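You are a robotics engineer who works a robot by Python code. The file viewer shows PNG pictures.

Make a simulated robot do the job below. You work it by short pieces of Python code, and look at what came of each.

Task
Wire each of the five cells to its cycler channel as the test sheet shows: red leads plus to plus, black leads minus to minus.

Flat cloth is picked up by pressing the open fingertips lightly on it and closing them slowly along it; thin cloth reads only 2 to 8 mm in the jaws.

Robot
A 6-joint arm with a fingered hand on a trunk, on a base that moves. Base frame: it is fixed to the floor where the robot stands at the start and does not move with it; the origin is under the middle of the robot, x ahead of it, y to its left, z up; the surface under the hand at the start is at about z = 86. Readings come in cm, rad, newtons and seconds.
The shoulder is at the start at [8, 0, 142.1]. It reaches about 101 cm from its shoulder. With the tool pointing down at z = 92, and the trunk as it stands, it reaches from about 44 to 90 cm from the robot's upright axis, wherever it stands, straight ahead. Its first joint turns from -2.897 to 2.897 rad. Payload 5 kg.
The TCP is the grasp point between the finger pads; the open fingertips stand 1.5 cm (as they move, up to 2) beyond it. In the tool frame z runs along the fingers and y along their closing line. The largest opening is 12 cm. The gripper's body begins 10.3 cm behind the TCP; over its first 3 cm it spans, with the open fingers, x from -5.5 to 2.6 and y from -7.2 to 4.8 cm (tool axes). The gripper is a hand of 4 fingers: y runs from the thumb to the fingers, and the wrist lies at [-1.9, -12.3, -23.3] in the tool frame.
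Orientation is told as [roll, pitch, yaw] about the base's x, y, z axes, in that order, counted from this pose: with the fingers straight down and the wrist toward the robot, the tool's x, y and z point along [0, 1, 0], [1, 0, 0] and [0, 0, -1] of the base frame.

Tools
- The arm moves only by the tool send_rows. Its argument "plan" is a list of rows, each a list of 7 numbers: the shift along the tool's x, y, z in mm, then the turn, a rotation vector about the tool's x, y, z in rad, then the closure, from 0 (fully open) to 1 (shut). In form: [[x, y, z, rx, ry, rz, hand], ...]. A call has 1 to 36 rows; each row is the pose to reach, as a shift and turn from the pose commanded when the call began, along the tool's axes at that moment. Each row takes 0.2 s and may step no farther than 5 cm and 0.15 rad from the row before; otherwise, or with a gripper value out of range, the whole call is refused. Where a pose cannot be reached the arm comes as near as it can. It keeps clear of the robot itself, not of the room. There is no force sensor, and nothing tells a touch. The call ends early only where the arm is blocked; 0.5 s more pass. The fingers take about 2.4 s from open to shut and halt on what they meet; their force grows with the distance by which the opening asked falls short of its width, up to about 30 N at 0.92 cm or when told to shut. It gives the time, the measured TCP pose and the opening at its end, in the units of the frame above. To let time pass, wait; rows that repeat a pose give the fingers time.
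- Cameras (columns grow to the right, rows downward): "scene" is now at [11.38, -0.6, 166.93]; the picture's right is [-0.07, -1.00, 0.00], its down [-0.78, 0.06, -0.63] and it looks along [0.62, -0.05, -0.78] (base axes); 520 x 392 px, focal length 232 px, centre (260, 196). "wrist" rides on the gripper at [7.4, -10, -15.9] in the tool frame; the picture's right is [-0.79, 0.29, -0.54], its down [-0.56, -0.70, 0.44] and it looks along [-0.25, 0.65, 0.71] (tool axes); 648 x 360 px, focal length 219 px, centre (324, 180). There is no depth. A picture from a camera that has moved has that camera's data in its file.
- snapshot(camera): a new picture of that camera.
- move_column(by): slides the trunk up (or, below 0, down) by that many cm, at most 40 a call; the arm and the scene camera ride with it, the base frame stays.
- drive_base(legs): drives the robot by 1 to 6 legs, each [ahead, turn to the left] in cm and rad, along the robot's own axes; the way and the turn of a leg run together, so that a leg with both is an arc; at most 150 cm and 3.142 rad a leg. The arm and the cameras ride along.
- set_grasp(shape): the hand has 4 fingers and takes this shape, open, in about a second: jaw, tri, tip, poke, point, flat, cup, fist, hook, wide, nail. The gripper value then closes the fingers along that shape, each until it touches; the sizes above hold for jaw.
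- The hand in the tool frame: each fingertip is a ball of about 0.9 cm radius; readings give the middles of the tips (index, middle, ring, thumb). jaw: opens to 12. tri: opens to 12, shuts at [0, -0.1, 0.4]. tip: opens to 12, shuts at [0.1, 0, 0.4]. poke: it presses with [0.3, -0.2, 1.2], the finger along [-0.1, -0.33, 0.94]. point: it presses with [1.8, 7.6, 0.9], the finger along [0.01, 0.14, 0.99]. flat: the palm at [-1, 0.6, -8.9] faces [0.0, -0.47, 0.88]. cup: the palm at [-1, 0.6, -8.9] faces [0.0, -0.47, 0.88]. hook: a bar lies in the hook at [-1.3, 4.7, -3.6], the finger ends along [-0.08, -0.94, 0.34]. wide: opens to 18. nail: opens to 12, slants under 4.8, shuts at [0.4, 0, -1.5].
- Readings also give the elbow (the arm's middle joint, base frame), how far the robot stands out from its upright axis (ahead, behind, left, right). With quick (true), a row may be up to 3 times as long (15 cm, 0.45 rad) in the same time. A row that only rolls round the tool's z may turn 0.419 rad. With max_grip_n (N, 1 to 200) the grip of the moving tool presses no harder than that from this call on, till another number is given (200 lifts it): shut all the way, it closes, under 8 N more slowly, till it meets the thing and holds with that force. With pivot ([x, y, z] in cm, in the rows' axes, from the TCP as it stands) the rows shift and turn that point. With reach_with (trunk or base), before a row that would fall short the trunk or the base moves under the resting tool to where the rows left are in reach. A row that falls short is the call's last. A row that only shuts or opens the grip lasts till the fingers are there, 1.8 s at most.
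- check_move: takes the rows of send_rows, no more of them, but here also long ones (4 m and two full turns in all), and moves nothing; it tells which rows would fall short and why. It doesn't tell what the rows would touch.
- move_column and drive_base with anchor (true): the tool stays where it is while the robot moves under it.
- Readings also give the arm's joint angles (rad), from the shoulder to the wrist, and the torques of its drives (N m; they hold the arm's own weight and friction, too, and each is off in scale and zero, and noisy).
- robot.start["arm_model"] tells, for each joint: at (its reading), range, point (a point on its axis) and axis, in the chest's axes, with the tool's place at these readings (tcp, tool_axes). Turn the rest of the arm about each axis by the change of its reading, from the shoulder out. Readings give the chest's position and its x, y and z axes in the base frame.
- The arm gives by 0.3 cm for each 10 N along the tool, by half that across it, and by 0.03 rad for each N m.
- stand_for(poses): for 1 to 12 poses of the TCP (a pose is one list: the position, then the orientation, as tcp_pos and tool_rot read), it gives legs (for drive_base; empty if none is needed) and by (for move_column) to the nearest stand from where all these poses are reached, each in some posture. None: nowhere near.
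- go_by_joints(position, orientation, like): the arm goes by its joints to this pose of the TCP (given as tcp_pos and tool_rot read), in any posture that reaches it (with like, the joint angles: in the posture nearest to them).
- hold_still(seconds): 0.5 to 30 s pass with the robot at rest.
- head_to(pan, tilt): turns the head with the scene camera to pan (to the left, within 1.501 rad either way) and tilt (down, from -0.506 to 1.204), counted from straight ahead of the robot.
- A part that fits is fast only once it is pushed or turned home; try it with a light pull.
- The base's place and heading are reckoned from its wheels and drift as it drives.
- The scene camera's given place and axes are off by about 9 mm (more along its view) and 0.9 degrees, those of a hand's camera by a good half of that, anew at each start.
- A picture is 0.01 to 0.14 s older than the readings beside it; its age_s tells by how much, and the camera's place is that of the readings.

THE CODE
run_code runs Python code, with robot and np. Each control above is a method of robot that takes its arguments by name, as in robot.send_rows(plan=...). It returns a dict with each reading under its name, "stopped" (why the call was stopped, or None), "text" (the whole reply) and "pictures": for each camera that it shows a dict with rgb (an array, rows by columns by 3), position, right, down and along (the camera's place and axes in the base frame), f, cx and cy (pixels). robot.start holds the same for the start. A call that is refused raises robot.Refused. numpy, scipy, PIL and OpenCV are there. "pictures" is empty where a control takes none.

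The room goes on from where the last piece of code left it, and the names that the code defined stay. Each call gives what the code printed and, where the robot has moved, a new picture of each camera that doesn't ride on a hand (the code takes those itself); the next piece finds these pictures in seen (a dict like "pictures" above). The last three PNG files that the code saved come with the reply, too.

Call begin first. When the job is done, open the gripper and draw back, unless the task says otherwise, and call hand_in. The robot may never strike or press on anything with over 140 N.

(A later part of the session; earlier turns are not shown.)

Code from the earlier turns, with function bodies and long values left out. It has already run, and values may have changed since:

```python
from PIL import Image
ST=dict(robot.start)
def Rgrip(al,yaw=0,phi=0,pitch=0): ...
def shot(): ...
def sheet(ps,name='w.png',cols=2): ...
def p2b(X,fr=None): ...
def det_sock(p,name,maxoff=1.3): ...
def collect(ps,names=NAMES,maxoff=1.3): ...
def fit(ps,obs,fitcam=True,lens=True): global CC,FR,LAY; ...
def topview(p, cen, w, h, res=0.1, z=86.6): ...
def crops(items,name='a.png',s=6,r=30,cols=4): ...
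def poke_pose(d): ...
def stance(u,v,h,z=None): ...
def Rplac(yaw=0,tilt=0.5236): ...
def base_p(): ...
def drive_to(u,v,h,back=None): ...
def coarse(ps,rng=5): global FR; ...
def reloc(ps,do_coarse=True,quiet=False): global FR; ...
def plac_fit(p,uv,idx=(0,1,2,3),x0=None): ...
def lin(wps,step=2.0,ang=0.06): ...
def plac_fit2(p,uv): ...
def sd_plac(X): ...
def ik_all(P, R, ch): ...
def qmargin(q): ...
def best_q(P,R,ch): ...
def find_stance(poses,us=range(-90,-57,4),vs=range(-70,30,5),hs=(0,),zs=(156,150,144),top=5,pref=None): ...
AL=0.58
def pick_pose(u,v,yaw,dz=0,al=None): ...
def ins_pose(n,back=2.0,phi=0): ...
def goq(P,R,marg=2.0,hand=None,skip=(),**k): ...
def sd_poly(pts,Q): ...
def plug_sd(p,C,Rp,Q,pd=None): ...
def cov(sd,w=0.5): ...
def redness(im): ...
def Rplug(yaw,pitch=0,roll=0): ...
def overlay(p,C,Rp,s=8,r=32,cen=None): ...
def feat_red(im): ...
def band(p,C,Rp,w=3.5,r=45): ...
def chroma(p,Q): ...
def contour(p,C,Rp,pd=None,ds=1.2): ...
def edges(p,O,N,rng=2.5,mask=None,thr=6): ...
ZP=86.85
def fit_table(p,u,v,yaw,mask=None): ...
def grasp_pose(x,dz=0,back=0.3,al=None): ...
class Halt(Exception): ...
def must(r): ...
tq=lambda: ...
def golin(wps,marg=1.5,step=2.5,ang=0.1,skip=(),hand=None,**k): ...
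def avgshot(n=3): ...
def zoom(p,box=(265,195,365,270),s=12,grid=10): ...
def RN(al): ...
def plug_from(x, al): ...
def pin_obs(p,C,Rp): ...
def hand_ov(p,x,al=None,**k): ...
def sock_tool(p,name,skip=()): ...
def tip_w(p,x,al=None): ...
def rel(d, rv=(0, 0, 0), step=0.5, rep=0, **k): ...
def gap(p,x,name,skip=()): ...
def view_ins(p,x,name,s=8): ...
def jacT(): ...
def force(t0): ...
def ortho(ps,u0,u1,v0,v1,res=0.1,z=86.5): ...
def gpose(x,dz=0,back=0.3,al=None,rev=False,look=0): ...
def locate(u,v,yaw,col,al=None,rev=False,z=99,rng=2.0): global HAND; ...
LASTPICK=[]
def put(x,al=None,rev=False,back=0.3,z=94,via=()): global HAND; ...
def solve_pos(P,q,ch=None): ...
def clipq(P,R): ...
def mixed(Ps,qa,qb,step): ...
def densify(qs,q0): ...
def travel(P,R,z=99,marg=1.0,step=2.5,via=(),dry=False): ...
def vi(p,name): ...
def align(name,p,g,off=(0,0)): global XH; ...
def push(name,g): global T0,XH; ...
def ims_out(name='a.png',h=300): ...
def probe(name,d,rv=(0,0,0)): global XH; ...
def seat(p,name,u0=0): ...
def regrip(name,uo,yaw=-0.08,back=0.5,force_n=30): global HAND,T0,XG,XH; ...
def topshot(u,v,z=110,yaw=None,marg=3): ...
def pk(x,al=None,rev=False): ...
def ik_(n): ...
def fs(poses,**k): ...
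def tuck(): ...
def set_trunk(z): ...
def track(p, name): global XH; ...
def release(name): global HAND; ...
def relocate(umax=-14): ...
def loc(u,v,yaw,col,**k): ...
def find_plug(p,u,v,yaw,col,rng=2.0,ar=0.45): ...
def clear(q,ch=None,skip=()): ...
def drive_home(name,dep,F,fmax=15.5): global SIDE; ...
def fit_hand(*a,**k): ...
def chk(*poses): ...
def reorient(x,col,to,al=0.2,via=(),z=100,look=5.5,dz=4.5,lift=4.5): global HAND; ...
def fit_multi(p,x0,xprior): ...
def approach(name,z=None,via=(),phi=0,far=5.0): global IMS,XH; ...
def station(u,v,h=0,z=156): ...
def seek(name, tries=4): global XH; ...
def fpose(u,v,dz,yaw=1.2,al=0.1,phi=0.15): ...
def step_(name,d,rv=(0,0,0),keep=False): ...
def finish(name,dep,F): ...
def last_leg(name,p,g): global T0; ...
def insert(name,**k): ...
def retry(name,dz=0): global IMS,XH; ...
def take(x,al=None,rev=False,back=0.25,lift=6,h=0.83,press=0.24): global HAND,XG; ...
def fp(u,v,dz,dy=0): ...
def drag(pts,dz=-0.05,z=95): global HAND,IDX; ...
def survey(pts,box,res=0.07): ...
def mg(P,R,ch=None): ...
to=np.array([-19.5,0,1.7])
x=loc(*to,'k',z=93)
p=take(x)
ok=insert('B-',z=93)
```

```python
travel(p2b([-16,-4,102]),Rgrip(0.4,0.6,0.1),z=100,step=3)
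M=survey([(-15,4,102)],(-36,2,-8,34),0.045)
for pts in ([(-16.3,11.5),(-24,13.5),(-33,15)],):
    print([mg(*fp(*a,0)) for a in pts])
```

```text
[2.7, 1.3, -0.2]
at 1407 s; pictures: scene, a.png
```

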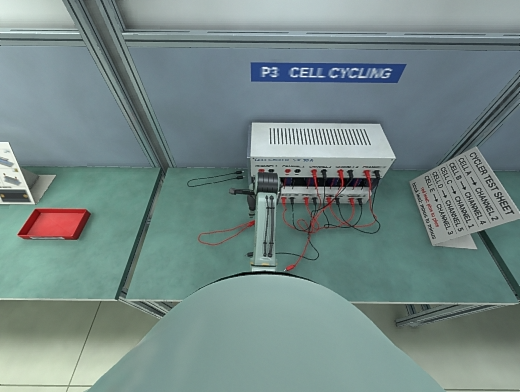

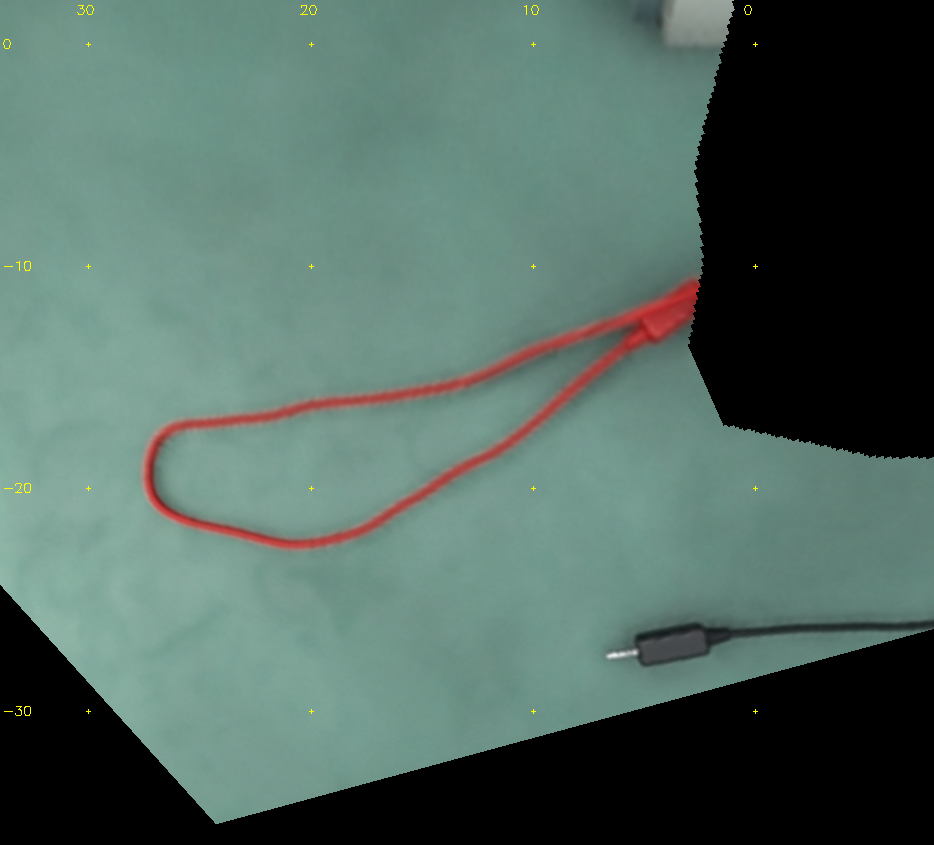

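```python
print(mg(*fp(-30,11.5,0)),mg(*fp(-30,11.5,5)))
drag([(-16.7,12.2),(-23,12),(-30,11.5)])
M=survey([(-18,3,102)],(-36,2,-8,34),0.045)
```

```text
0.1 0.1
18 rows
at 1419 s; pictures: scene, b.png, a.png
```

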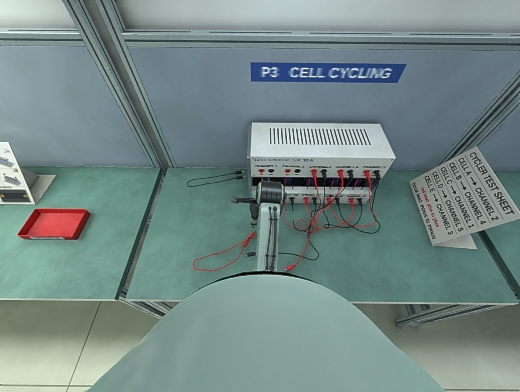

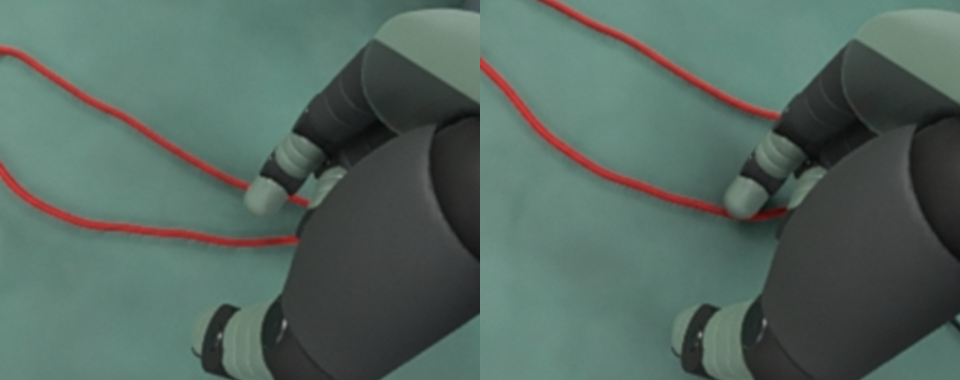

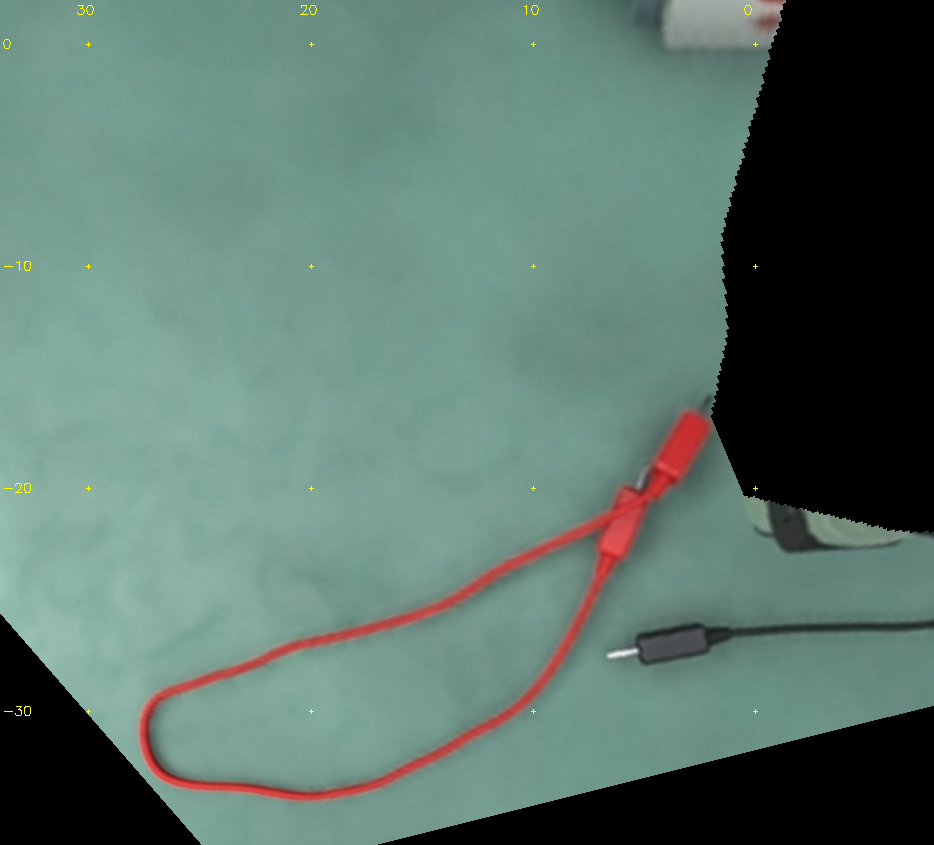

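```python
x=np.array([-18,3.2,-0.6]); chk(*(pk(x)+ik_('A+')+ik_('2+')))
HAND=0.83; travel(*gpose(x,4.5,0,look=5.5),z=97); p=avgshot(2)
try: x=find_plug(p,*x,'r',rng=1.2)
except Halt as e: print(e)
Image.fromarray(overlay(p,p2b([x[0],x[1],ZP]),Rplug(x[2]),s=6,r=50)).save('c.png')
```

```text
(array([-0.46,  0.33,  0.97, -0.75, -1.69,  2.89]), np.float64(0.44), {})
(array([-0.55,  0.22,  1.27, -0.74, -1.89,  2.83]), np.float64(0.46), {})
(array([-0.23,  0.41,  0.93, -0.87, -1.12,  2.31]), np.float64(1.45), {'cycler': (0.9, 'tip')})
(array([-0.27,  0.2 ,  1.24, -0.84, -1.22,  2.25]), np.float64(2.22), {})
(array([-0.02,  0.35,  1.6 , -0.67, -1.43,  1.71]), np.float64(2.33), {'cycler': (0.9, 'tip')})
(array([-0.02,  0.19,  1.84, -0.66, -1.48,  1.67]), np.float64(2.09), {})
plug [-18.21   3.67  -0.4 ] score 1.24 edges 46 0.18
at 1427 s; pictures: scene, c.png
```

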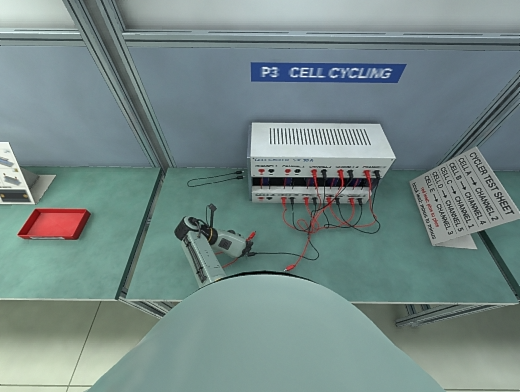

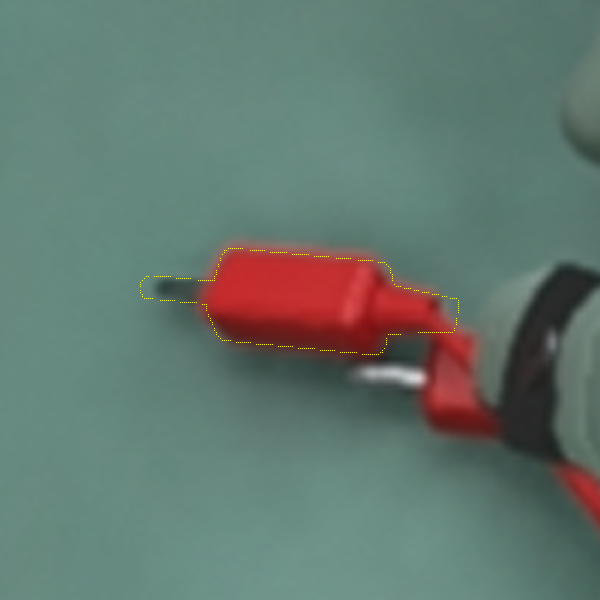

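```python
x=np.array([-18.15,3.4,-0.52]); p=take(x,back=0.1,lift=3,press=0.05)
Image.fromarray(sheet(LASTPICK,'a.png',3)) if False else None
```

```text
gap 1.0 1.3 XG [ 0.26 -0.08 -0.53] zraw -0.57 [0.26, 1.28, 0.45] [0.06, -1.58, 0.35]
at 1433 s; pictures: scene, b.png
```

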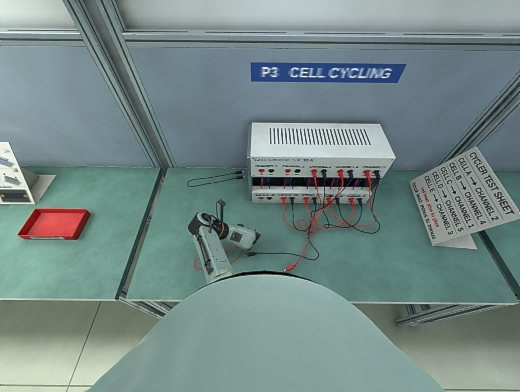

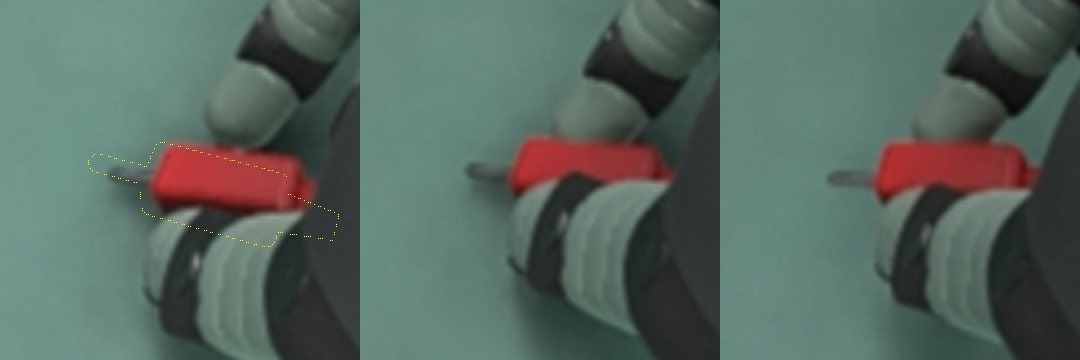

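```python
to=np.array([-11.5,7.5,0.1]); put(to,z=91.5,via=[gpose(np.array([-16,7,0.1]),4,0.3)])
x=loc(*to,'r',z=93); p=take(x)
```

```text
plug [-12.15   7.34   0.12] score 1.37 edges 48 0.13
gap 0.91 0.98 XG [ 0.35 -0.02 -0.54] zraw -0.57 [0.26, 1.18, 0.54] [0.23, -1.45, 0.27]
at 1449 s; pictures: scene, c.png, b.png
```

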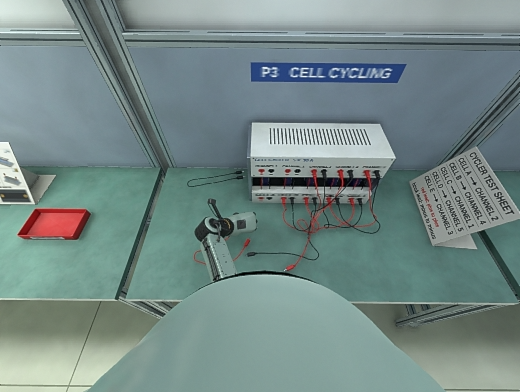

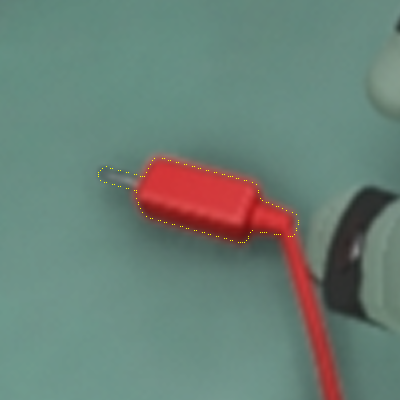

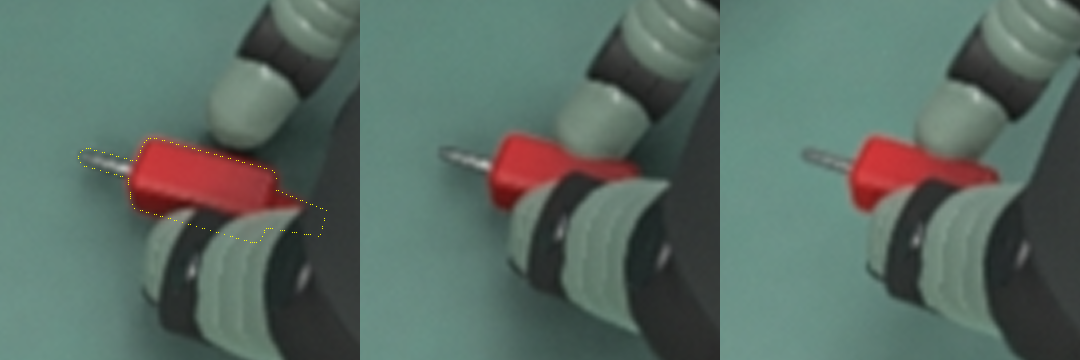

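```python
ok=insert('A+',z=93); print(ok)
if ok: rel([-3,2,8],step=2.5)
```

```text
inhand [ 0.46  0.01 -0.5  -0.01  0.   -0.01] 30.0
far [ 4.72 -0.13 -0.08] ['A+', 'A-']
  inhand [ 0.558  0.027 -0.497  0.001 -0.003 -0.003] nE 17 9 rms 0.19 yaw_f 0.044 mid [ 0.402  0.04  -0.185]
near [ 1.16 -0.02  0.08] ['A-']
last [ 0.38  0.02 -0.13] [ 0.36 -0.06 -0.48  0.    0.   -0.01]
  d [0.78, 0.0, 0.0] depth 0.30 [-0.01 -0.08] tcp [-3.04 -0.01 90.75] F [0. 1. 1.] yp [ 0.03 -0.01] gap 0.9 
  d [0.25, 0.0, 0.0] depth 0.32 [-0.2  -0.33] tcp [-2.97  0.01 90.97] F [ 5. -1. -1.] yp [0.04 0.  ] gap 0.9 
  d [0.25, 0.0, 0.0] depth 0.66 [ 0.02 -0.04] tcp [-2.75  0.   90.72] F [3. 1. 1.] yp [0.02 0.  ] gap 0.9 
  d [0.4, 0.0, -0.02] depth 0.78 [-0.04 -0.06] tcp [-2.66 -0.04 90.66] F [ 7.  1. -0.] yp [ 0.01 -0.01] gap 0.88 
  d [0.4, 0.09, -0.07] depth 1.17 [-0.02 -0.06] tcp [-2.2   0.06 90.73] F [ 8.  0. -1.] yp [ 0.01 -0.  ] gap 0.88 
  d [0.4, 0.0, -0.02] depth 1.60 [ 0.03 -0.04] tcp [-2.03 -0.02 90.61] F [12.  1. -2.] yp [-0.01 -0.03] gap 0.88 
  d [0.4, 0.0, -0.02] depth 1.57 [-0.12 -0.17] tcp [-2.01  0.01 90.78] F [17.  0. -5.] yp [ 0.03 -0.02] gap 0.9 
SEAT A+ [-0.1   0.03 -0.01 -0.   -0.    0.04] 33
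-0.09751138258256693
at 1470 s; pictures: scene, a.png
```

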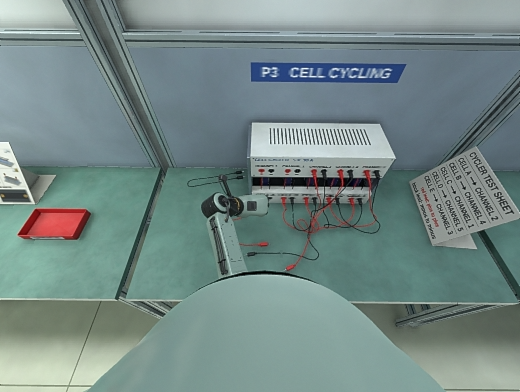

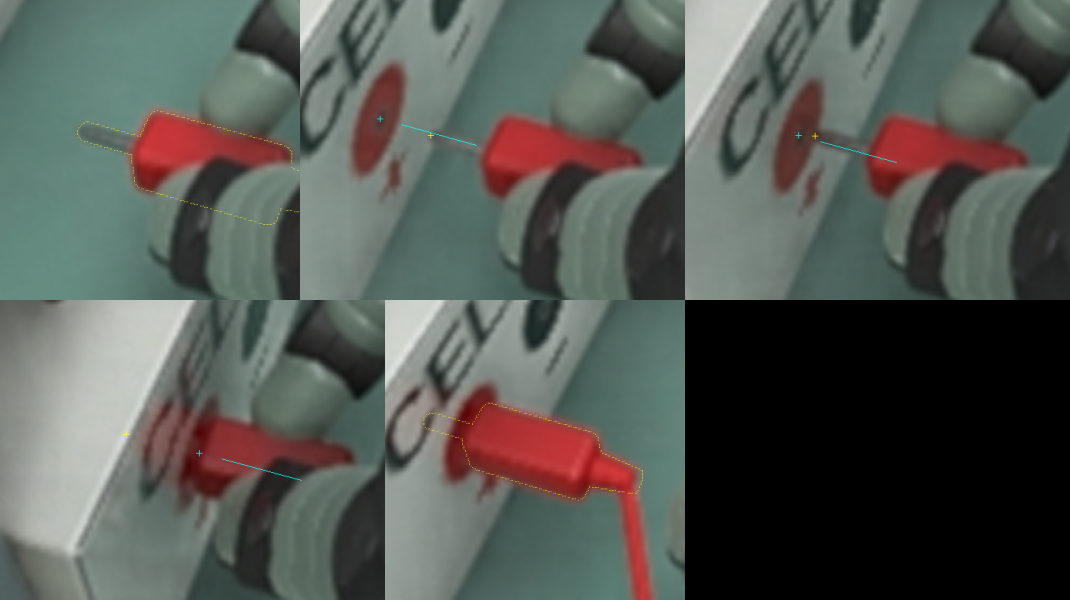

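```python
travel(p2b([-16,2,103]),Rgrip(0.4,0.6,0.1),z=101,step=3)
M=survey([(-20,-8,104),(-12,8,108)],(-40,22,-14,44),0.06)
```

```text
at 1479 s; pictures: scene, a.png
```

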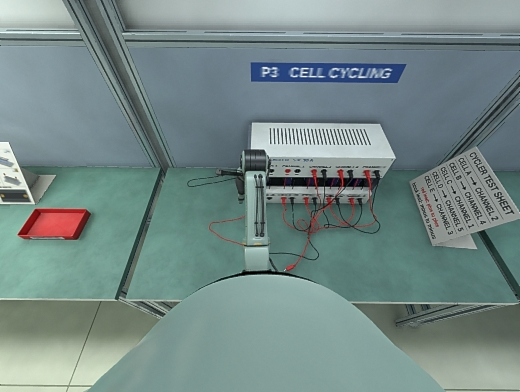

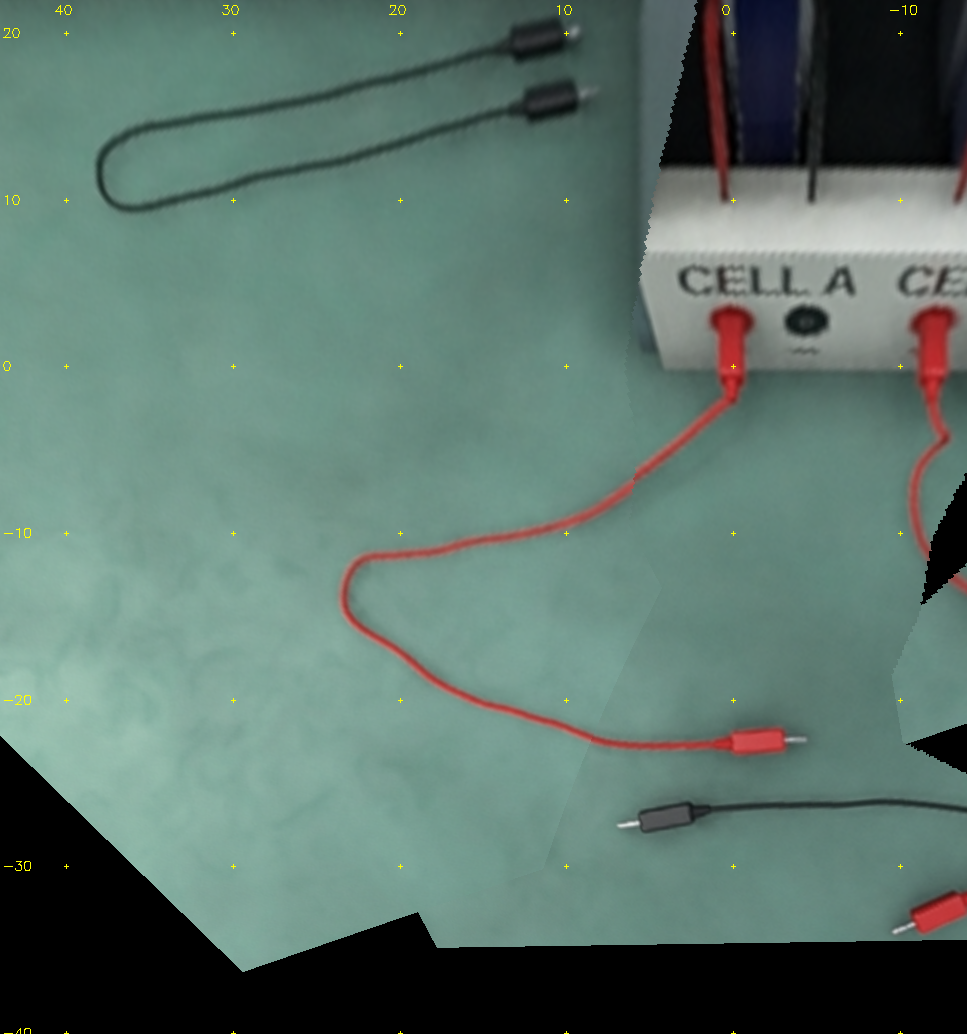

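```python
x=np.array([-22.4,-1.5,-1.54]); to=np.array([-17,2,0.15])
chk(*pk(x,0.15,True),gpose(to,0,0.3,0.15,True),gpose(to,5,0.3,0.15,True),*pk(to))
x=loc(*x,'r',al=0.15,rev=True,z=100); p=take(x,al=0.15,rev=True,back=0.2,lift=4.5)
```

```text
(array([ 0.23, -0.11,  1.65,  0.33, -0.96, -0.32]), np.float64(1.11), {})
(array([ 0.39, -0.07,  1.74,  0.4 , -1.14, -0.43]), np.float64(1.4), {})
(array([ 0.17,  0.63,  0.58,  0.56, -1.58, -1.94]), np.float64(0.59), {'cycler': (4.5, 'fore')})
(array([ 0.17,  0.55,  0.89,  0.58, -1.77, -1.82]), np.float64(0.95), {'cycler': (4.5, 'fore')})
(array([-0.33, -0.04,  1.44, -0.84, -1.13,  2.22]), np.float64(1.66), {})
(array([-0.36, -0.18,  1.72, -0.8 , -1.24,  2.14]), np.float64(0.53), {})
plug [-22.28  -1.59  -1.5 ] score 1.49 edges 52 0.16
gap 0.68 0.64 XG [ 0.21  0.01 -0.6 ] zraw -0.71 [0.31, 1.28, 0.58] [0.03, -1.44, 0.42]
at 1490 s; pictures: scene, c.png, b.png
```

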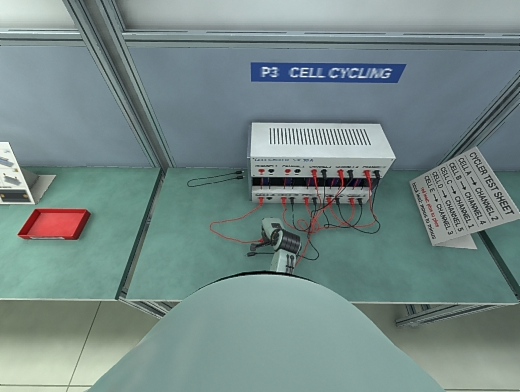

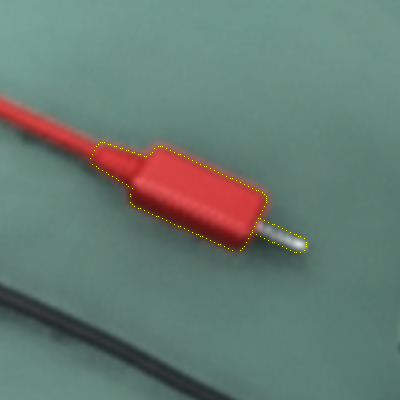

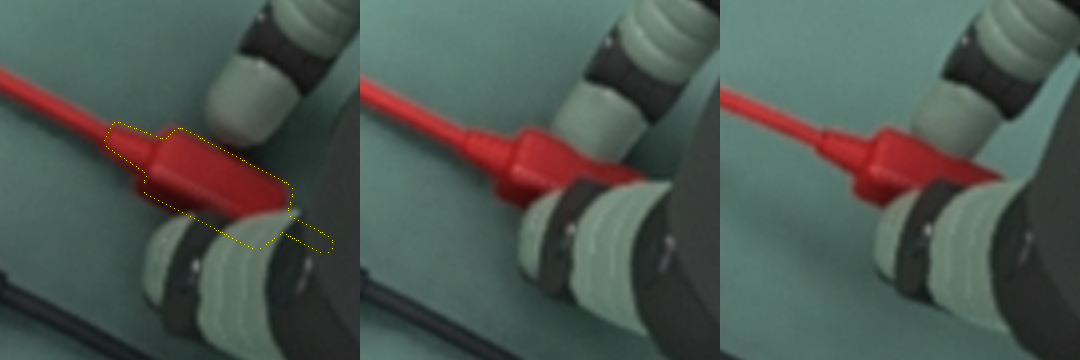

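```python
to=np.array([-17,7,0.1])
put(to,al=0.15,rev=True,back=0.2,z=90,via=[gpose(np.array(v),4.5,0.2,0.15,True) for v in ([-24,3,-0.7],[-23,7,0.05])])
x=loc(to[0],to[1],-0.05,'r',z=95); p=take(x)
```

```text
plug [-18.74   6.33   0.4 ] score 0.07 edges 0 9
Traceback (most recent call last):
  File "code157", line 3, in <module>
    x=loc(to[0],to[1],-0.05,'r',z=95); p=take(x)
  File "code75", line 3, in loc
    x,p=locate(u,v,yaw,col,**k); Image.fromarray(overlay(p,p2b([x[0],x[1],ZP]),Rplug(x[2]),s=4,r=50)).save('c.png'); return x
        ~~~~~~^^^^^^^^^^^^^^^^^
  File "code58", line 39, in locate
    travel(*gpose(x,4.5,0,al,rev,look=5.5),z=z); p=avgshot(2); x=find_plug(p,*x,col,rng=rng)
                                                                 ~~~~~~~~~^^^^^^^^^^^^^^^^^^
  File "code82", line 19, in find_plug
    Image.fromarray(overlay(p,p2b([x[0],x[1],ZP]),Rplug(x[2]),s=5,r=70)).save('a.png'); raise Halt('plug not found well %s'%best[1])
                                                                                        ^^^^^^^^^^^^^^^^^^^^^^^^^^^^^^^^^^^^^^^^^^^^
Halt: plug not found well [-18.74   6.33   0.4 ]
at 1511 s; pictures: scene, a.png
```

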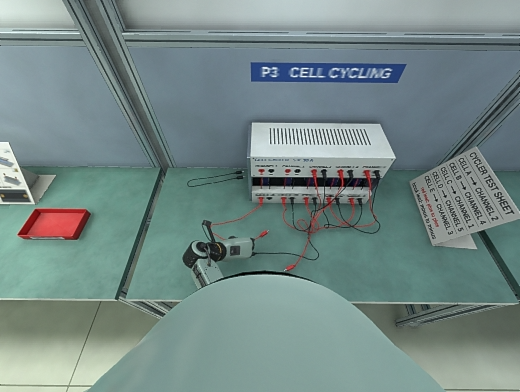

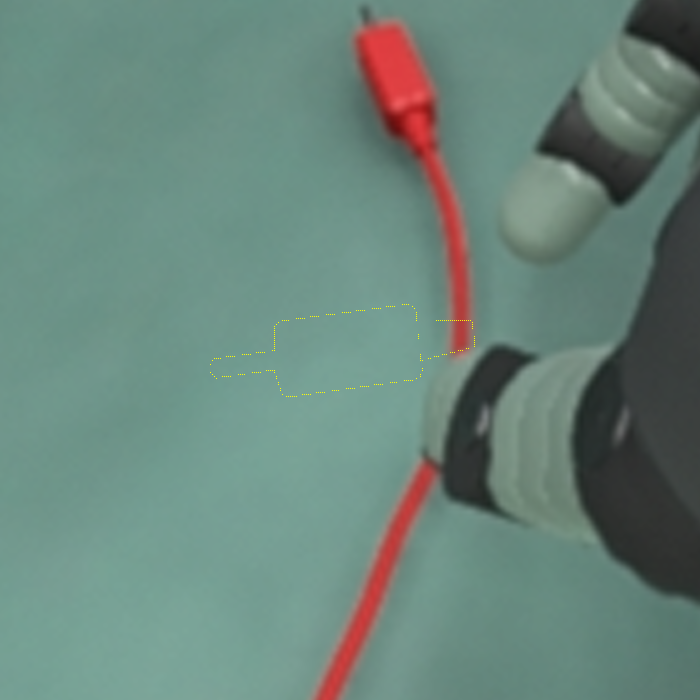

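```python
p=avgshot(2); Image.fromarray(ortho([p],-30,0,-12,20,0.04)).save('a.png')
x=find_plug(p,-17.3,-1.5,-0.95,'r',rng=3)
fs(pk(x)+ik_('2+'),us=range(-78,-57,4),vs=range(0,30,5),hs=(0,-0.3))
print([mg(*a) for a in pk(x)])
```

```text
plug [-17.18  -1.43  -0.94] score 1.35 edges 33 0.08
Traceback (most recent call last):
  File "code158", line 2, in <module>
    x=find_plug(p,-17.3,-1.5,-0.95,'r',rng=3)
  File "code82", line 19, in find_plug
    Image.fromarray(overlay(p,p2b([x[0],x[1],ZP]),Rplug(x[2]),s=5,r=70)).save('a.png'); raise Halt('plug not found well %s'%best[1])
                                                                                        ^^^^^^^^^^^^^^^^^^^^^^^^^^^^^^^^^^^^^^^^^^^^
Halt: plug not found well [-16.9   -1.95  -0.95]
at 1511 s; pictures: scene, a.png
```

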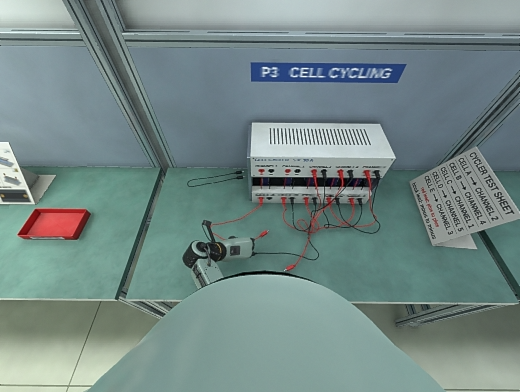

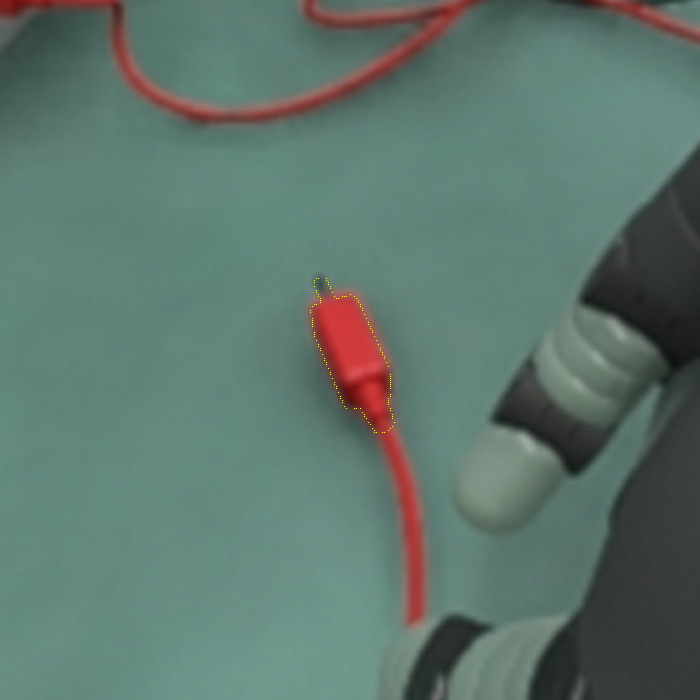

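```python
x=np.array([-17.18,-1.43,-0.94])
print([mg(*a) for a in pk(x)])
fs(pk(x)+ik_('2+'),us=range(-78,-57,4),vs=range(0,30,5),hs=(0,))
for st in [(-70,14,0,156),(-66,15,0,156),(-66,18,0,156),(-70,20,0,156),(-62,14,0,156)]:
    ch=stance(*st); print(st,round(np.hypot(st[0]+41,st[1]-47)),[mg(*a,ch) for a in pk(x)+ik_('2+')+ik_('A-')],[mg(*fpose(u,v,0,np.arctan2(v-st[1],u-st[0]-8)+1.5,0.1,0.22),ch) for u,v in ((12,35),(-10,42),(-25,42))])
```

```text
[-0.6, -0.3]
(np.float64(1.18), -70, 25, 0, 156) [[0.2, 0.3, 1.1, -0.8, -1.5, 2.7], [0.5, 0.4, 1.6, -0.4, -1.2, 1.3]]
(np.float64(1.14), -66, 25, 0, 156) [[0.2, 0.2, 1.2, -0.8, -1.5, 2.6], [0.5, 0.3, 1.7, -0.3, -1.2, 1.2]]
(np.float64(1.14), -62, 25, 0, 156) [[0.2, 0.0, 1.4, -0.8, -1.5, 2.6], [0.6, 0.2, 1.8, -0.3, -1.2, 1.2]]
(np.float64(1.03), -74, 25, 0, 156) [[0.1, 0.4, 0.9, -0.8, -1.5, 2.7], [0.4, 0.5, 1.4, -0.4, -1.1, 1.4]]
(-70, 14, 0, 156) 44 [0.6, 0.5, 2.8, 2.7, 2.1, 2.3] [-9, 2.3, 1.6]
(-66, 15, 0, 156) 41 [0.8, 0.4, 2.8, 2.2, 2.3, 1.5] [-9, 2.7, 0.9]
(-66, 18, 0, 156) 38 [1.0, 0.6, 2.9, 2.4, 2.1, 1.7] [-0.1, 2.8, 0.6]
(-70, 20, 0, 156) 40 [1.0, 0.8, 3.1, 2.9, 2.0, 2.0] [-9, 2.6, 1.0]
(-62, 14, 0, 156) 39 [0.8, 0.3, 2.7, 1.5, 2.1, 0.7] [0.9, 2.6, 0.6]
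at 1511 s; pictures: none, as the robot has not moved
```

```python
station(-62,14,0,156)
x=loc(-17.18,-1.43,-0.94,'r',z=101); p=take(x)
```

```text
[[0, 0.8315298679572489], [19.062143376748192, 0], [0, -0.8262746857628483]] None [-62.18  13.94   0.01]
coarse 21.6 [-0.31 -0.06 -0.03]
reloc n 9 rms 0.03 dFR [-0.154, 0.287, 0.005]
base [-61.94  13.96   0.01]
plug [-17.09  -1.46  -0.94] score 1.47 edges 48 0.24
gap 0.7 0.78 XG [ 0.41 -0.11 -0.54] zraw -0.57 [0.29, 1.05, 0.49] [0.23, -1.31, 0.33]
at 1547 s; pictures: scene, c.png, b.png
```

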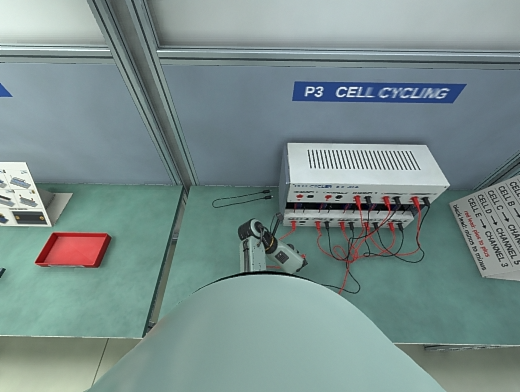

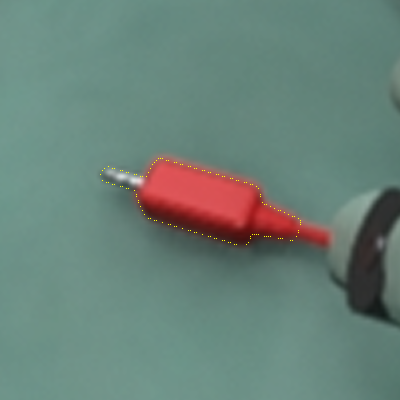

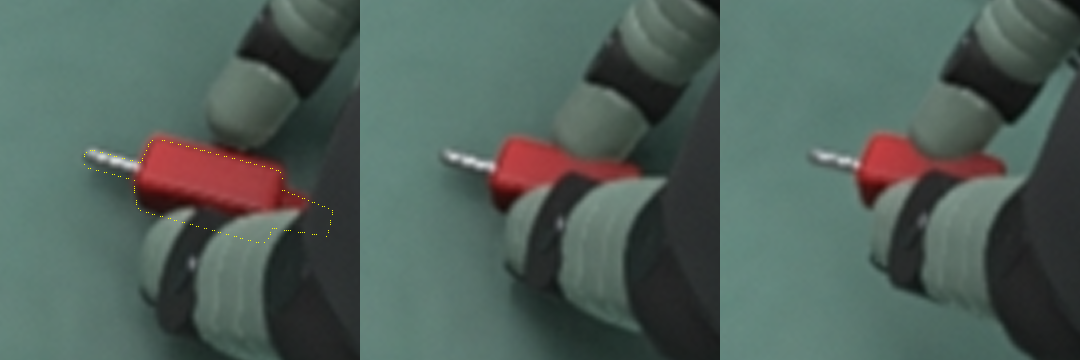

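```python
travel(p2b([-19,-30,108]),Rgrip(AL,-0.2),z=104,step=2.5)
ok=insert('2+',z=110,via=[[-15,-14,110.5]]); print(ok)
if ok: rel([-9,0,2],step=2.5)
```

```text
inhand [ 0.37 -0.21 -0.46  0.04 -0.    0.04] 25.6
far [ 4.87 -0.34  0.04] ['1-', '2+', '2-', 'A-']
  inhand [ 0.314  0.081 -0.477  0.017  0.014 -0.01 ] nE 16 0 rms 0.43 yaw_f 0.031 mid [ 0.455  0.22  -0.275]
near [1.29 0.05 0.01] ['1-', '2+', '2-']
last [0.35 0.03 0.02] [ 0.49 -0.   -0.46  0.    0.01 -0.  ]
  d [0.75, 0.0, 0.0] depth 0.15 [-0.16 -0.24] tcp [ -3.04 -10.71 110.28] F [ 0. -2. -3.] yp [ 0.01 -0.01] gap 0.66 
  d [0.25, 0.0, 0.0] depth 0.27 [-0.17 -0.27] tcp [ -2.99 -10.79 110.38] F [ 4. -3. -4.] yp [ 0.03 -0.01] gap 0.68 
  d [0.25, 0.0, 0.0] depth 0.60 [-0.07 -0.2 ] tcp [ -2.75 -10.86 110.31] F [ 4. -4. -4.] yp [ 0. -0.] gap 0.68 
  d [0.4, 0.09, -0.07] depth 0.78 [-0.09 -0.15] tcp [ -2.39 -10.67 110.2 ] F [ 7. -3. -3.] yp [ 0. -0.] gap 0.68 
  d [0.4, 0.09, -0.07] depth 0.85 [-0.19 -0.25] tcp [ -2.39 -10.57 110.37] F [11. -1. -4.] yp [-0.   -0.01] gap 0.68 
  d [0.4, 0.09, -0.07] depth 1.53 [-0.16 -0.24] tcp [ -1.96 -10.59 110.31] F [12. -1. -5.] yp [-0.01 -0.02] gap 0.67 
  d [0.4, 0.0, -0.02] depth 1.52 [-0.14 -0.27] tcp [ -1.7  -10.57 110.34] F [14.  1. -4.] yp [ 0.02 -0.02] gap 0.72 
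  d [0.4, 0.0, -0.02] depth 1.47 [-0.22 -0.32] tcp [ -1.57 -10.62 110.38] F [20. -1. -7.] yp [ 0.04 -0.  ] gap 0.71 
SEAT 2+ [-0.11  0.03 -0.01 -0.02 -0.    0.07] 29
-0.11369435277050981
at 1581 s; pictures: scene, a.png
```

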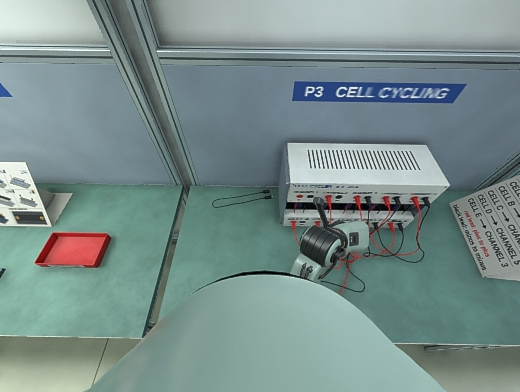

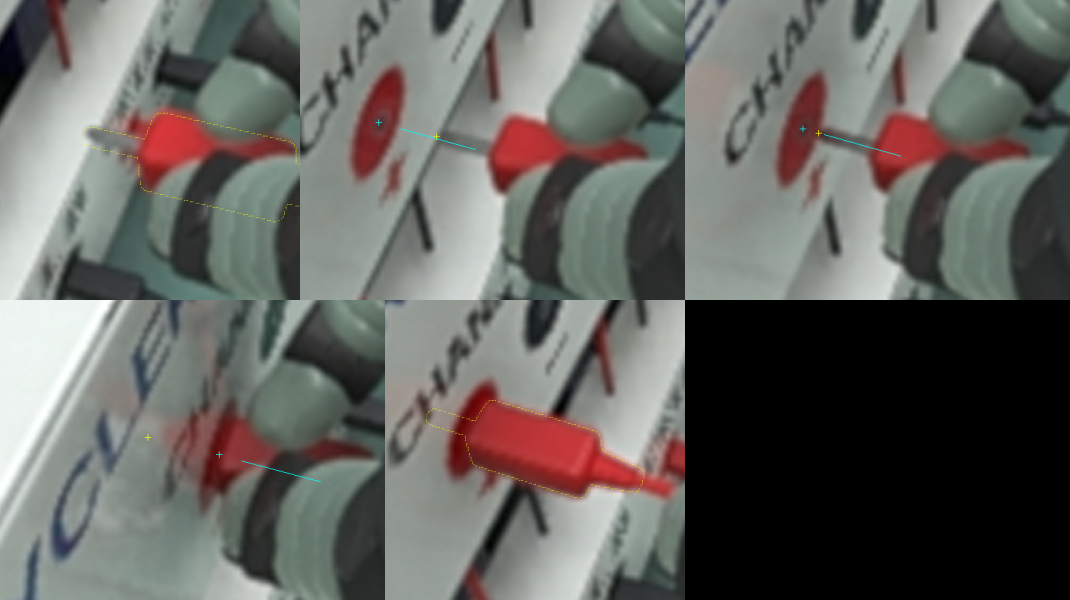

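```python
travel(p2b([-17,2,112]),Rgrip(0.3,0.9,0.1),z=112,step=3.5); p=shot(); Image.fromarray(p['rgb']).resize((1296,720),Image.LANCZOS).save('b.png')
M=survey([(2,24,104)],(-10,24,6,46),0.045)
for a in [(12,35),(6,42),(-10,44),(-22,42),(-30,40),(-36,38),(-30,32),(-36,30)]: print(a,[mg(*fp(*a,0,dy)) for dy in (0,0.5,1.0,-0.5,-1)])
```

```text
no view (2, 24, 104)
(12, 35) [0.9, -9, -9, 1.0, 0.3]
(6, 42) [1.4, 0.8, -9, 1.5, 1.1]
(-10, 44) [2.8, 2.5, 2.0, 2.6, 2.6]
(-22, 42) [0.9, 1.6, 1.9, 0.8, 1.2]
(-30, 40) [-0.2, 0.4, 1.3, -0.0, 0.5]
(-36, 38) [-0.9, -0.5, 0.4, -0.4, 0.3]
(-30, 32) [-1.3, -0.7, 0.3, -1.0, -0.2]
(-36, 30) [-2.3, -1.7, -0.7, -1.6, -0.3]
at 1584 s; pictures: scene, b.png, a.png
```

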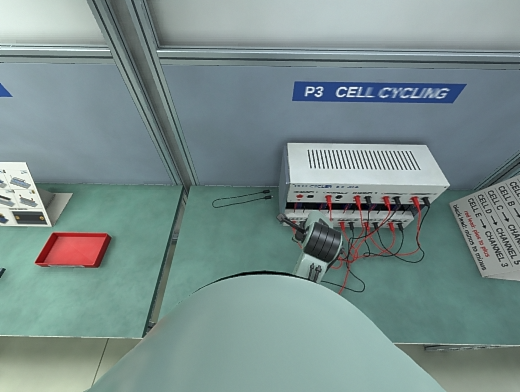

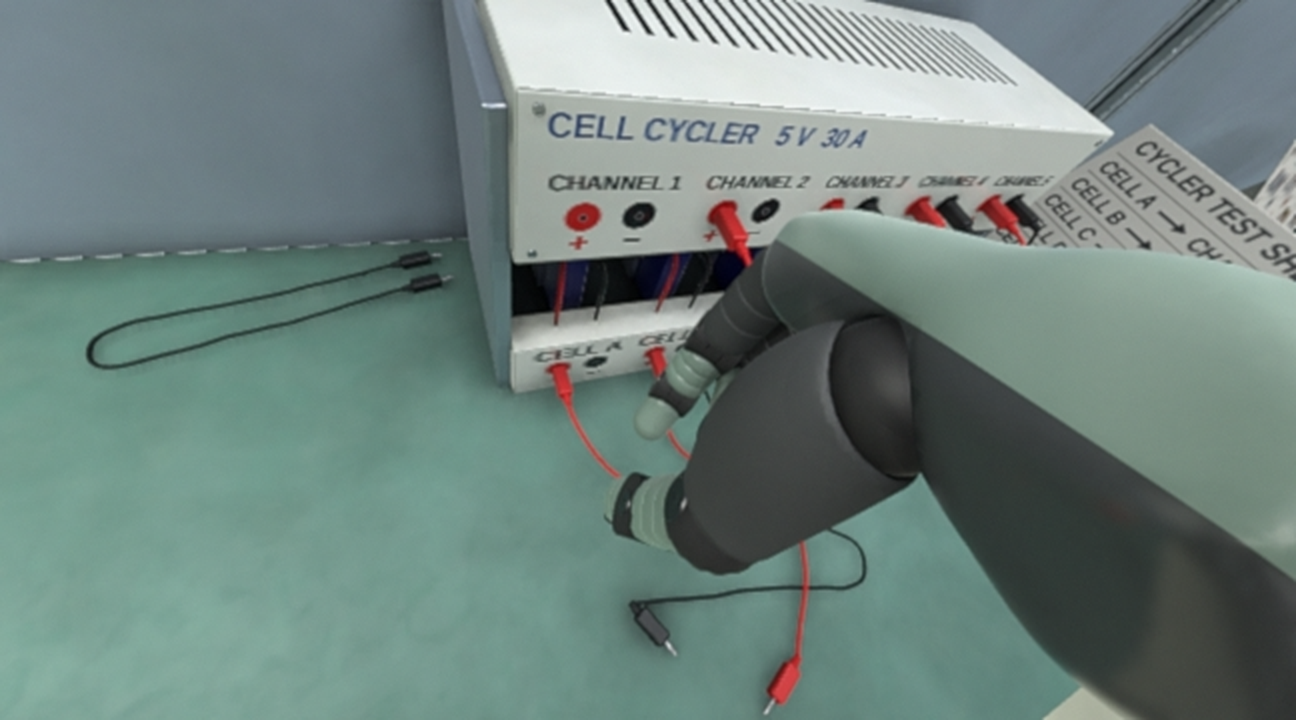

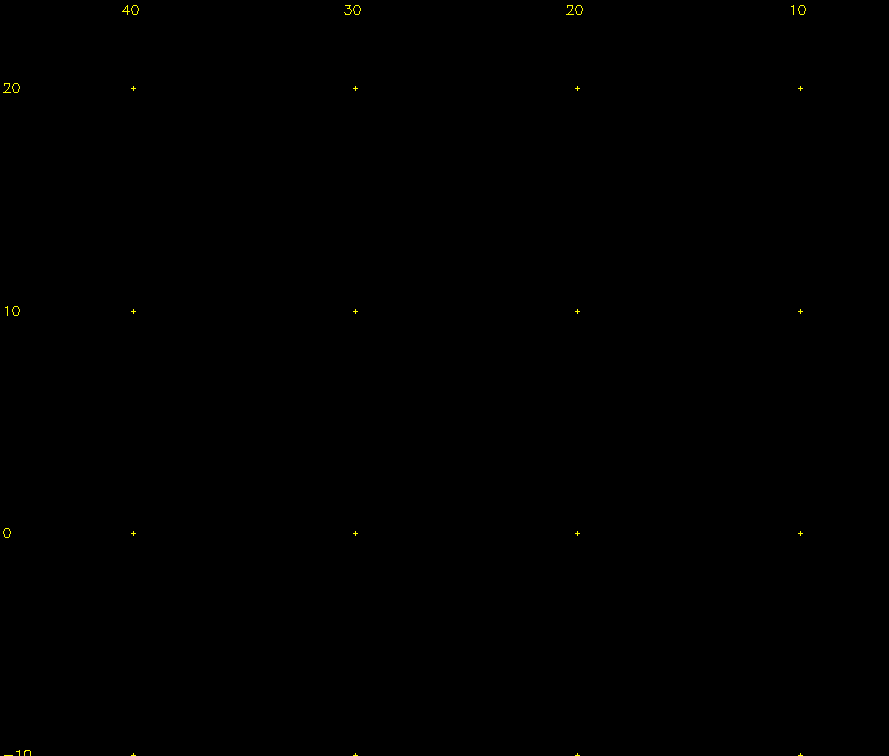

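```python
travel(p2b([-14,26,106]),Rgrip(0.15,1.7,0.25),z=106,step=3.5)
M=survey([(4,29,102)],(-6,24,8,46),0.04)
```

```text
at 1589 s; pictures: scene, a.png
```

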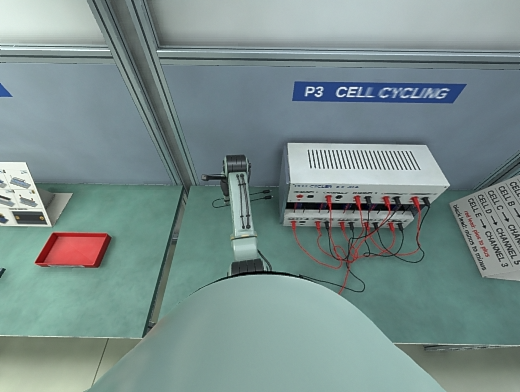

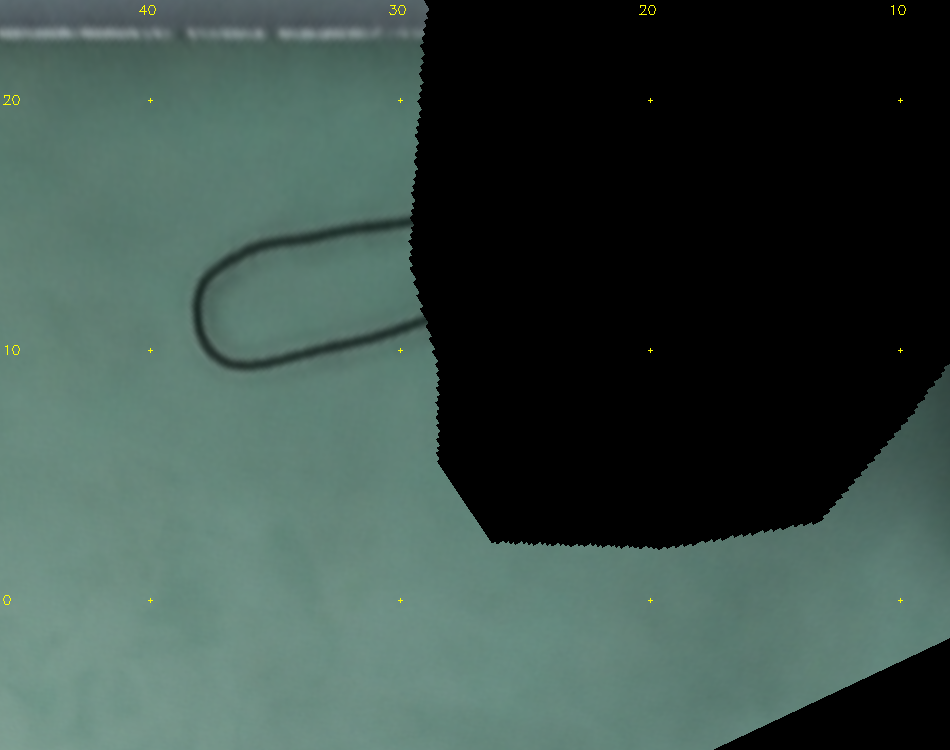

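```python
fp0=fp
DY={}
def fp(u,v,dz,dy=None): return fp0(u,v,dz,DY.get((u,v),0) if dy is None else dy)
DY={(-22,42):0.5,(-30,40):1.0,(-36,37.5):1.3}
pts=[(11.8,35.3),(9,38.7),(2,41.5),(-10,43),(-22,42),(-30,40),(-36,37.5)]
print([mg(*fp(*a,0)) for a in pts])
drag(pts,z=97)
M=survey([(-14,20,106)],(-42,12,6,50),0.055)
```

```text
[0.9, 1.2, 1.9, 2.7, 1.6, 1.3, 0.9]
48 rows
at 1616 s; pictures: scene, b.png, a.png
```

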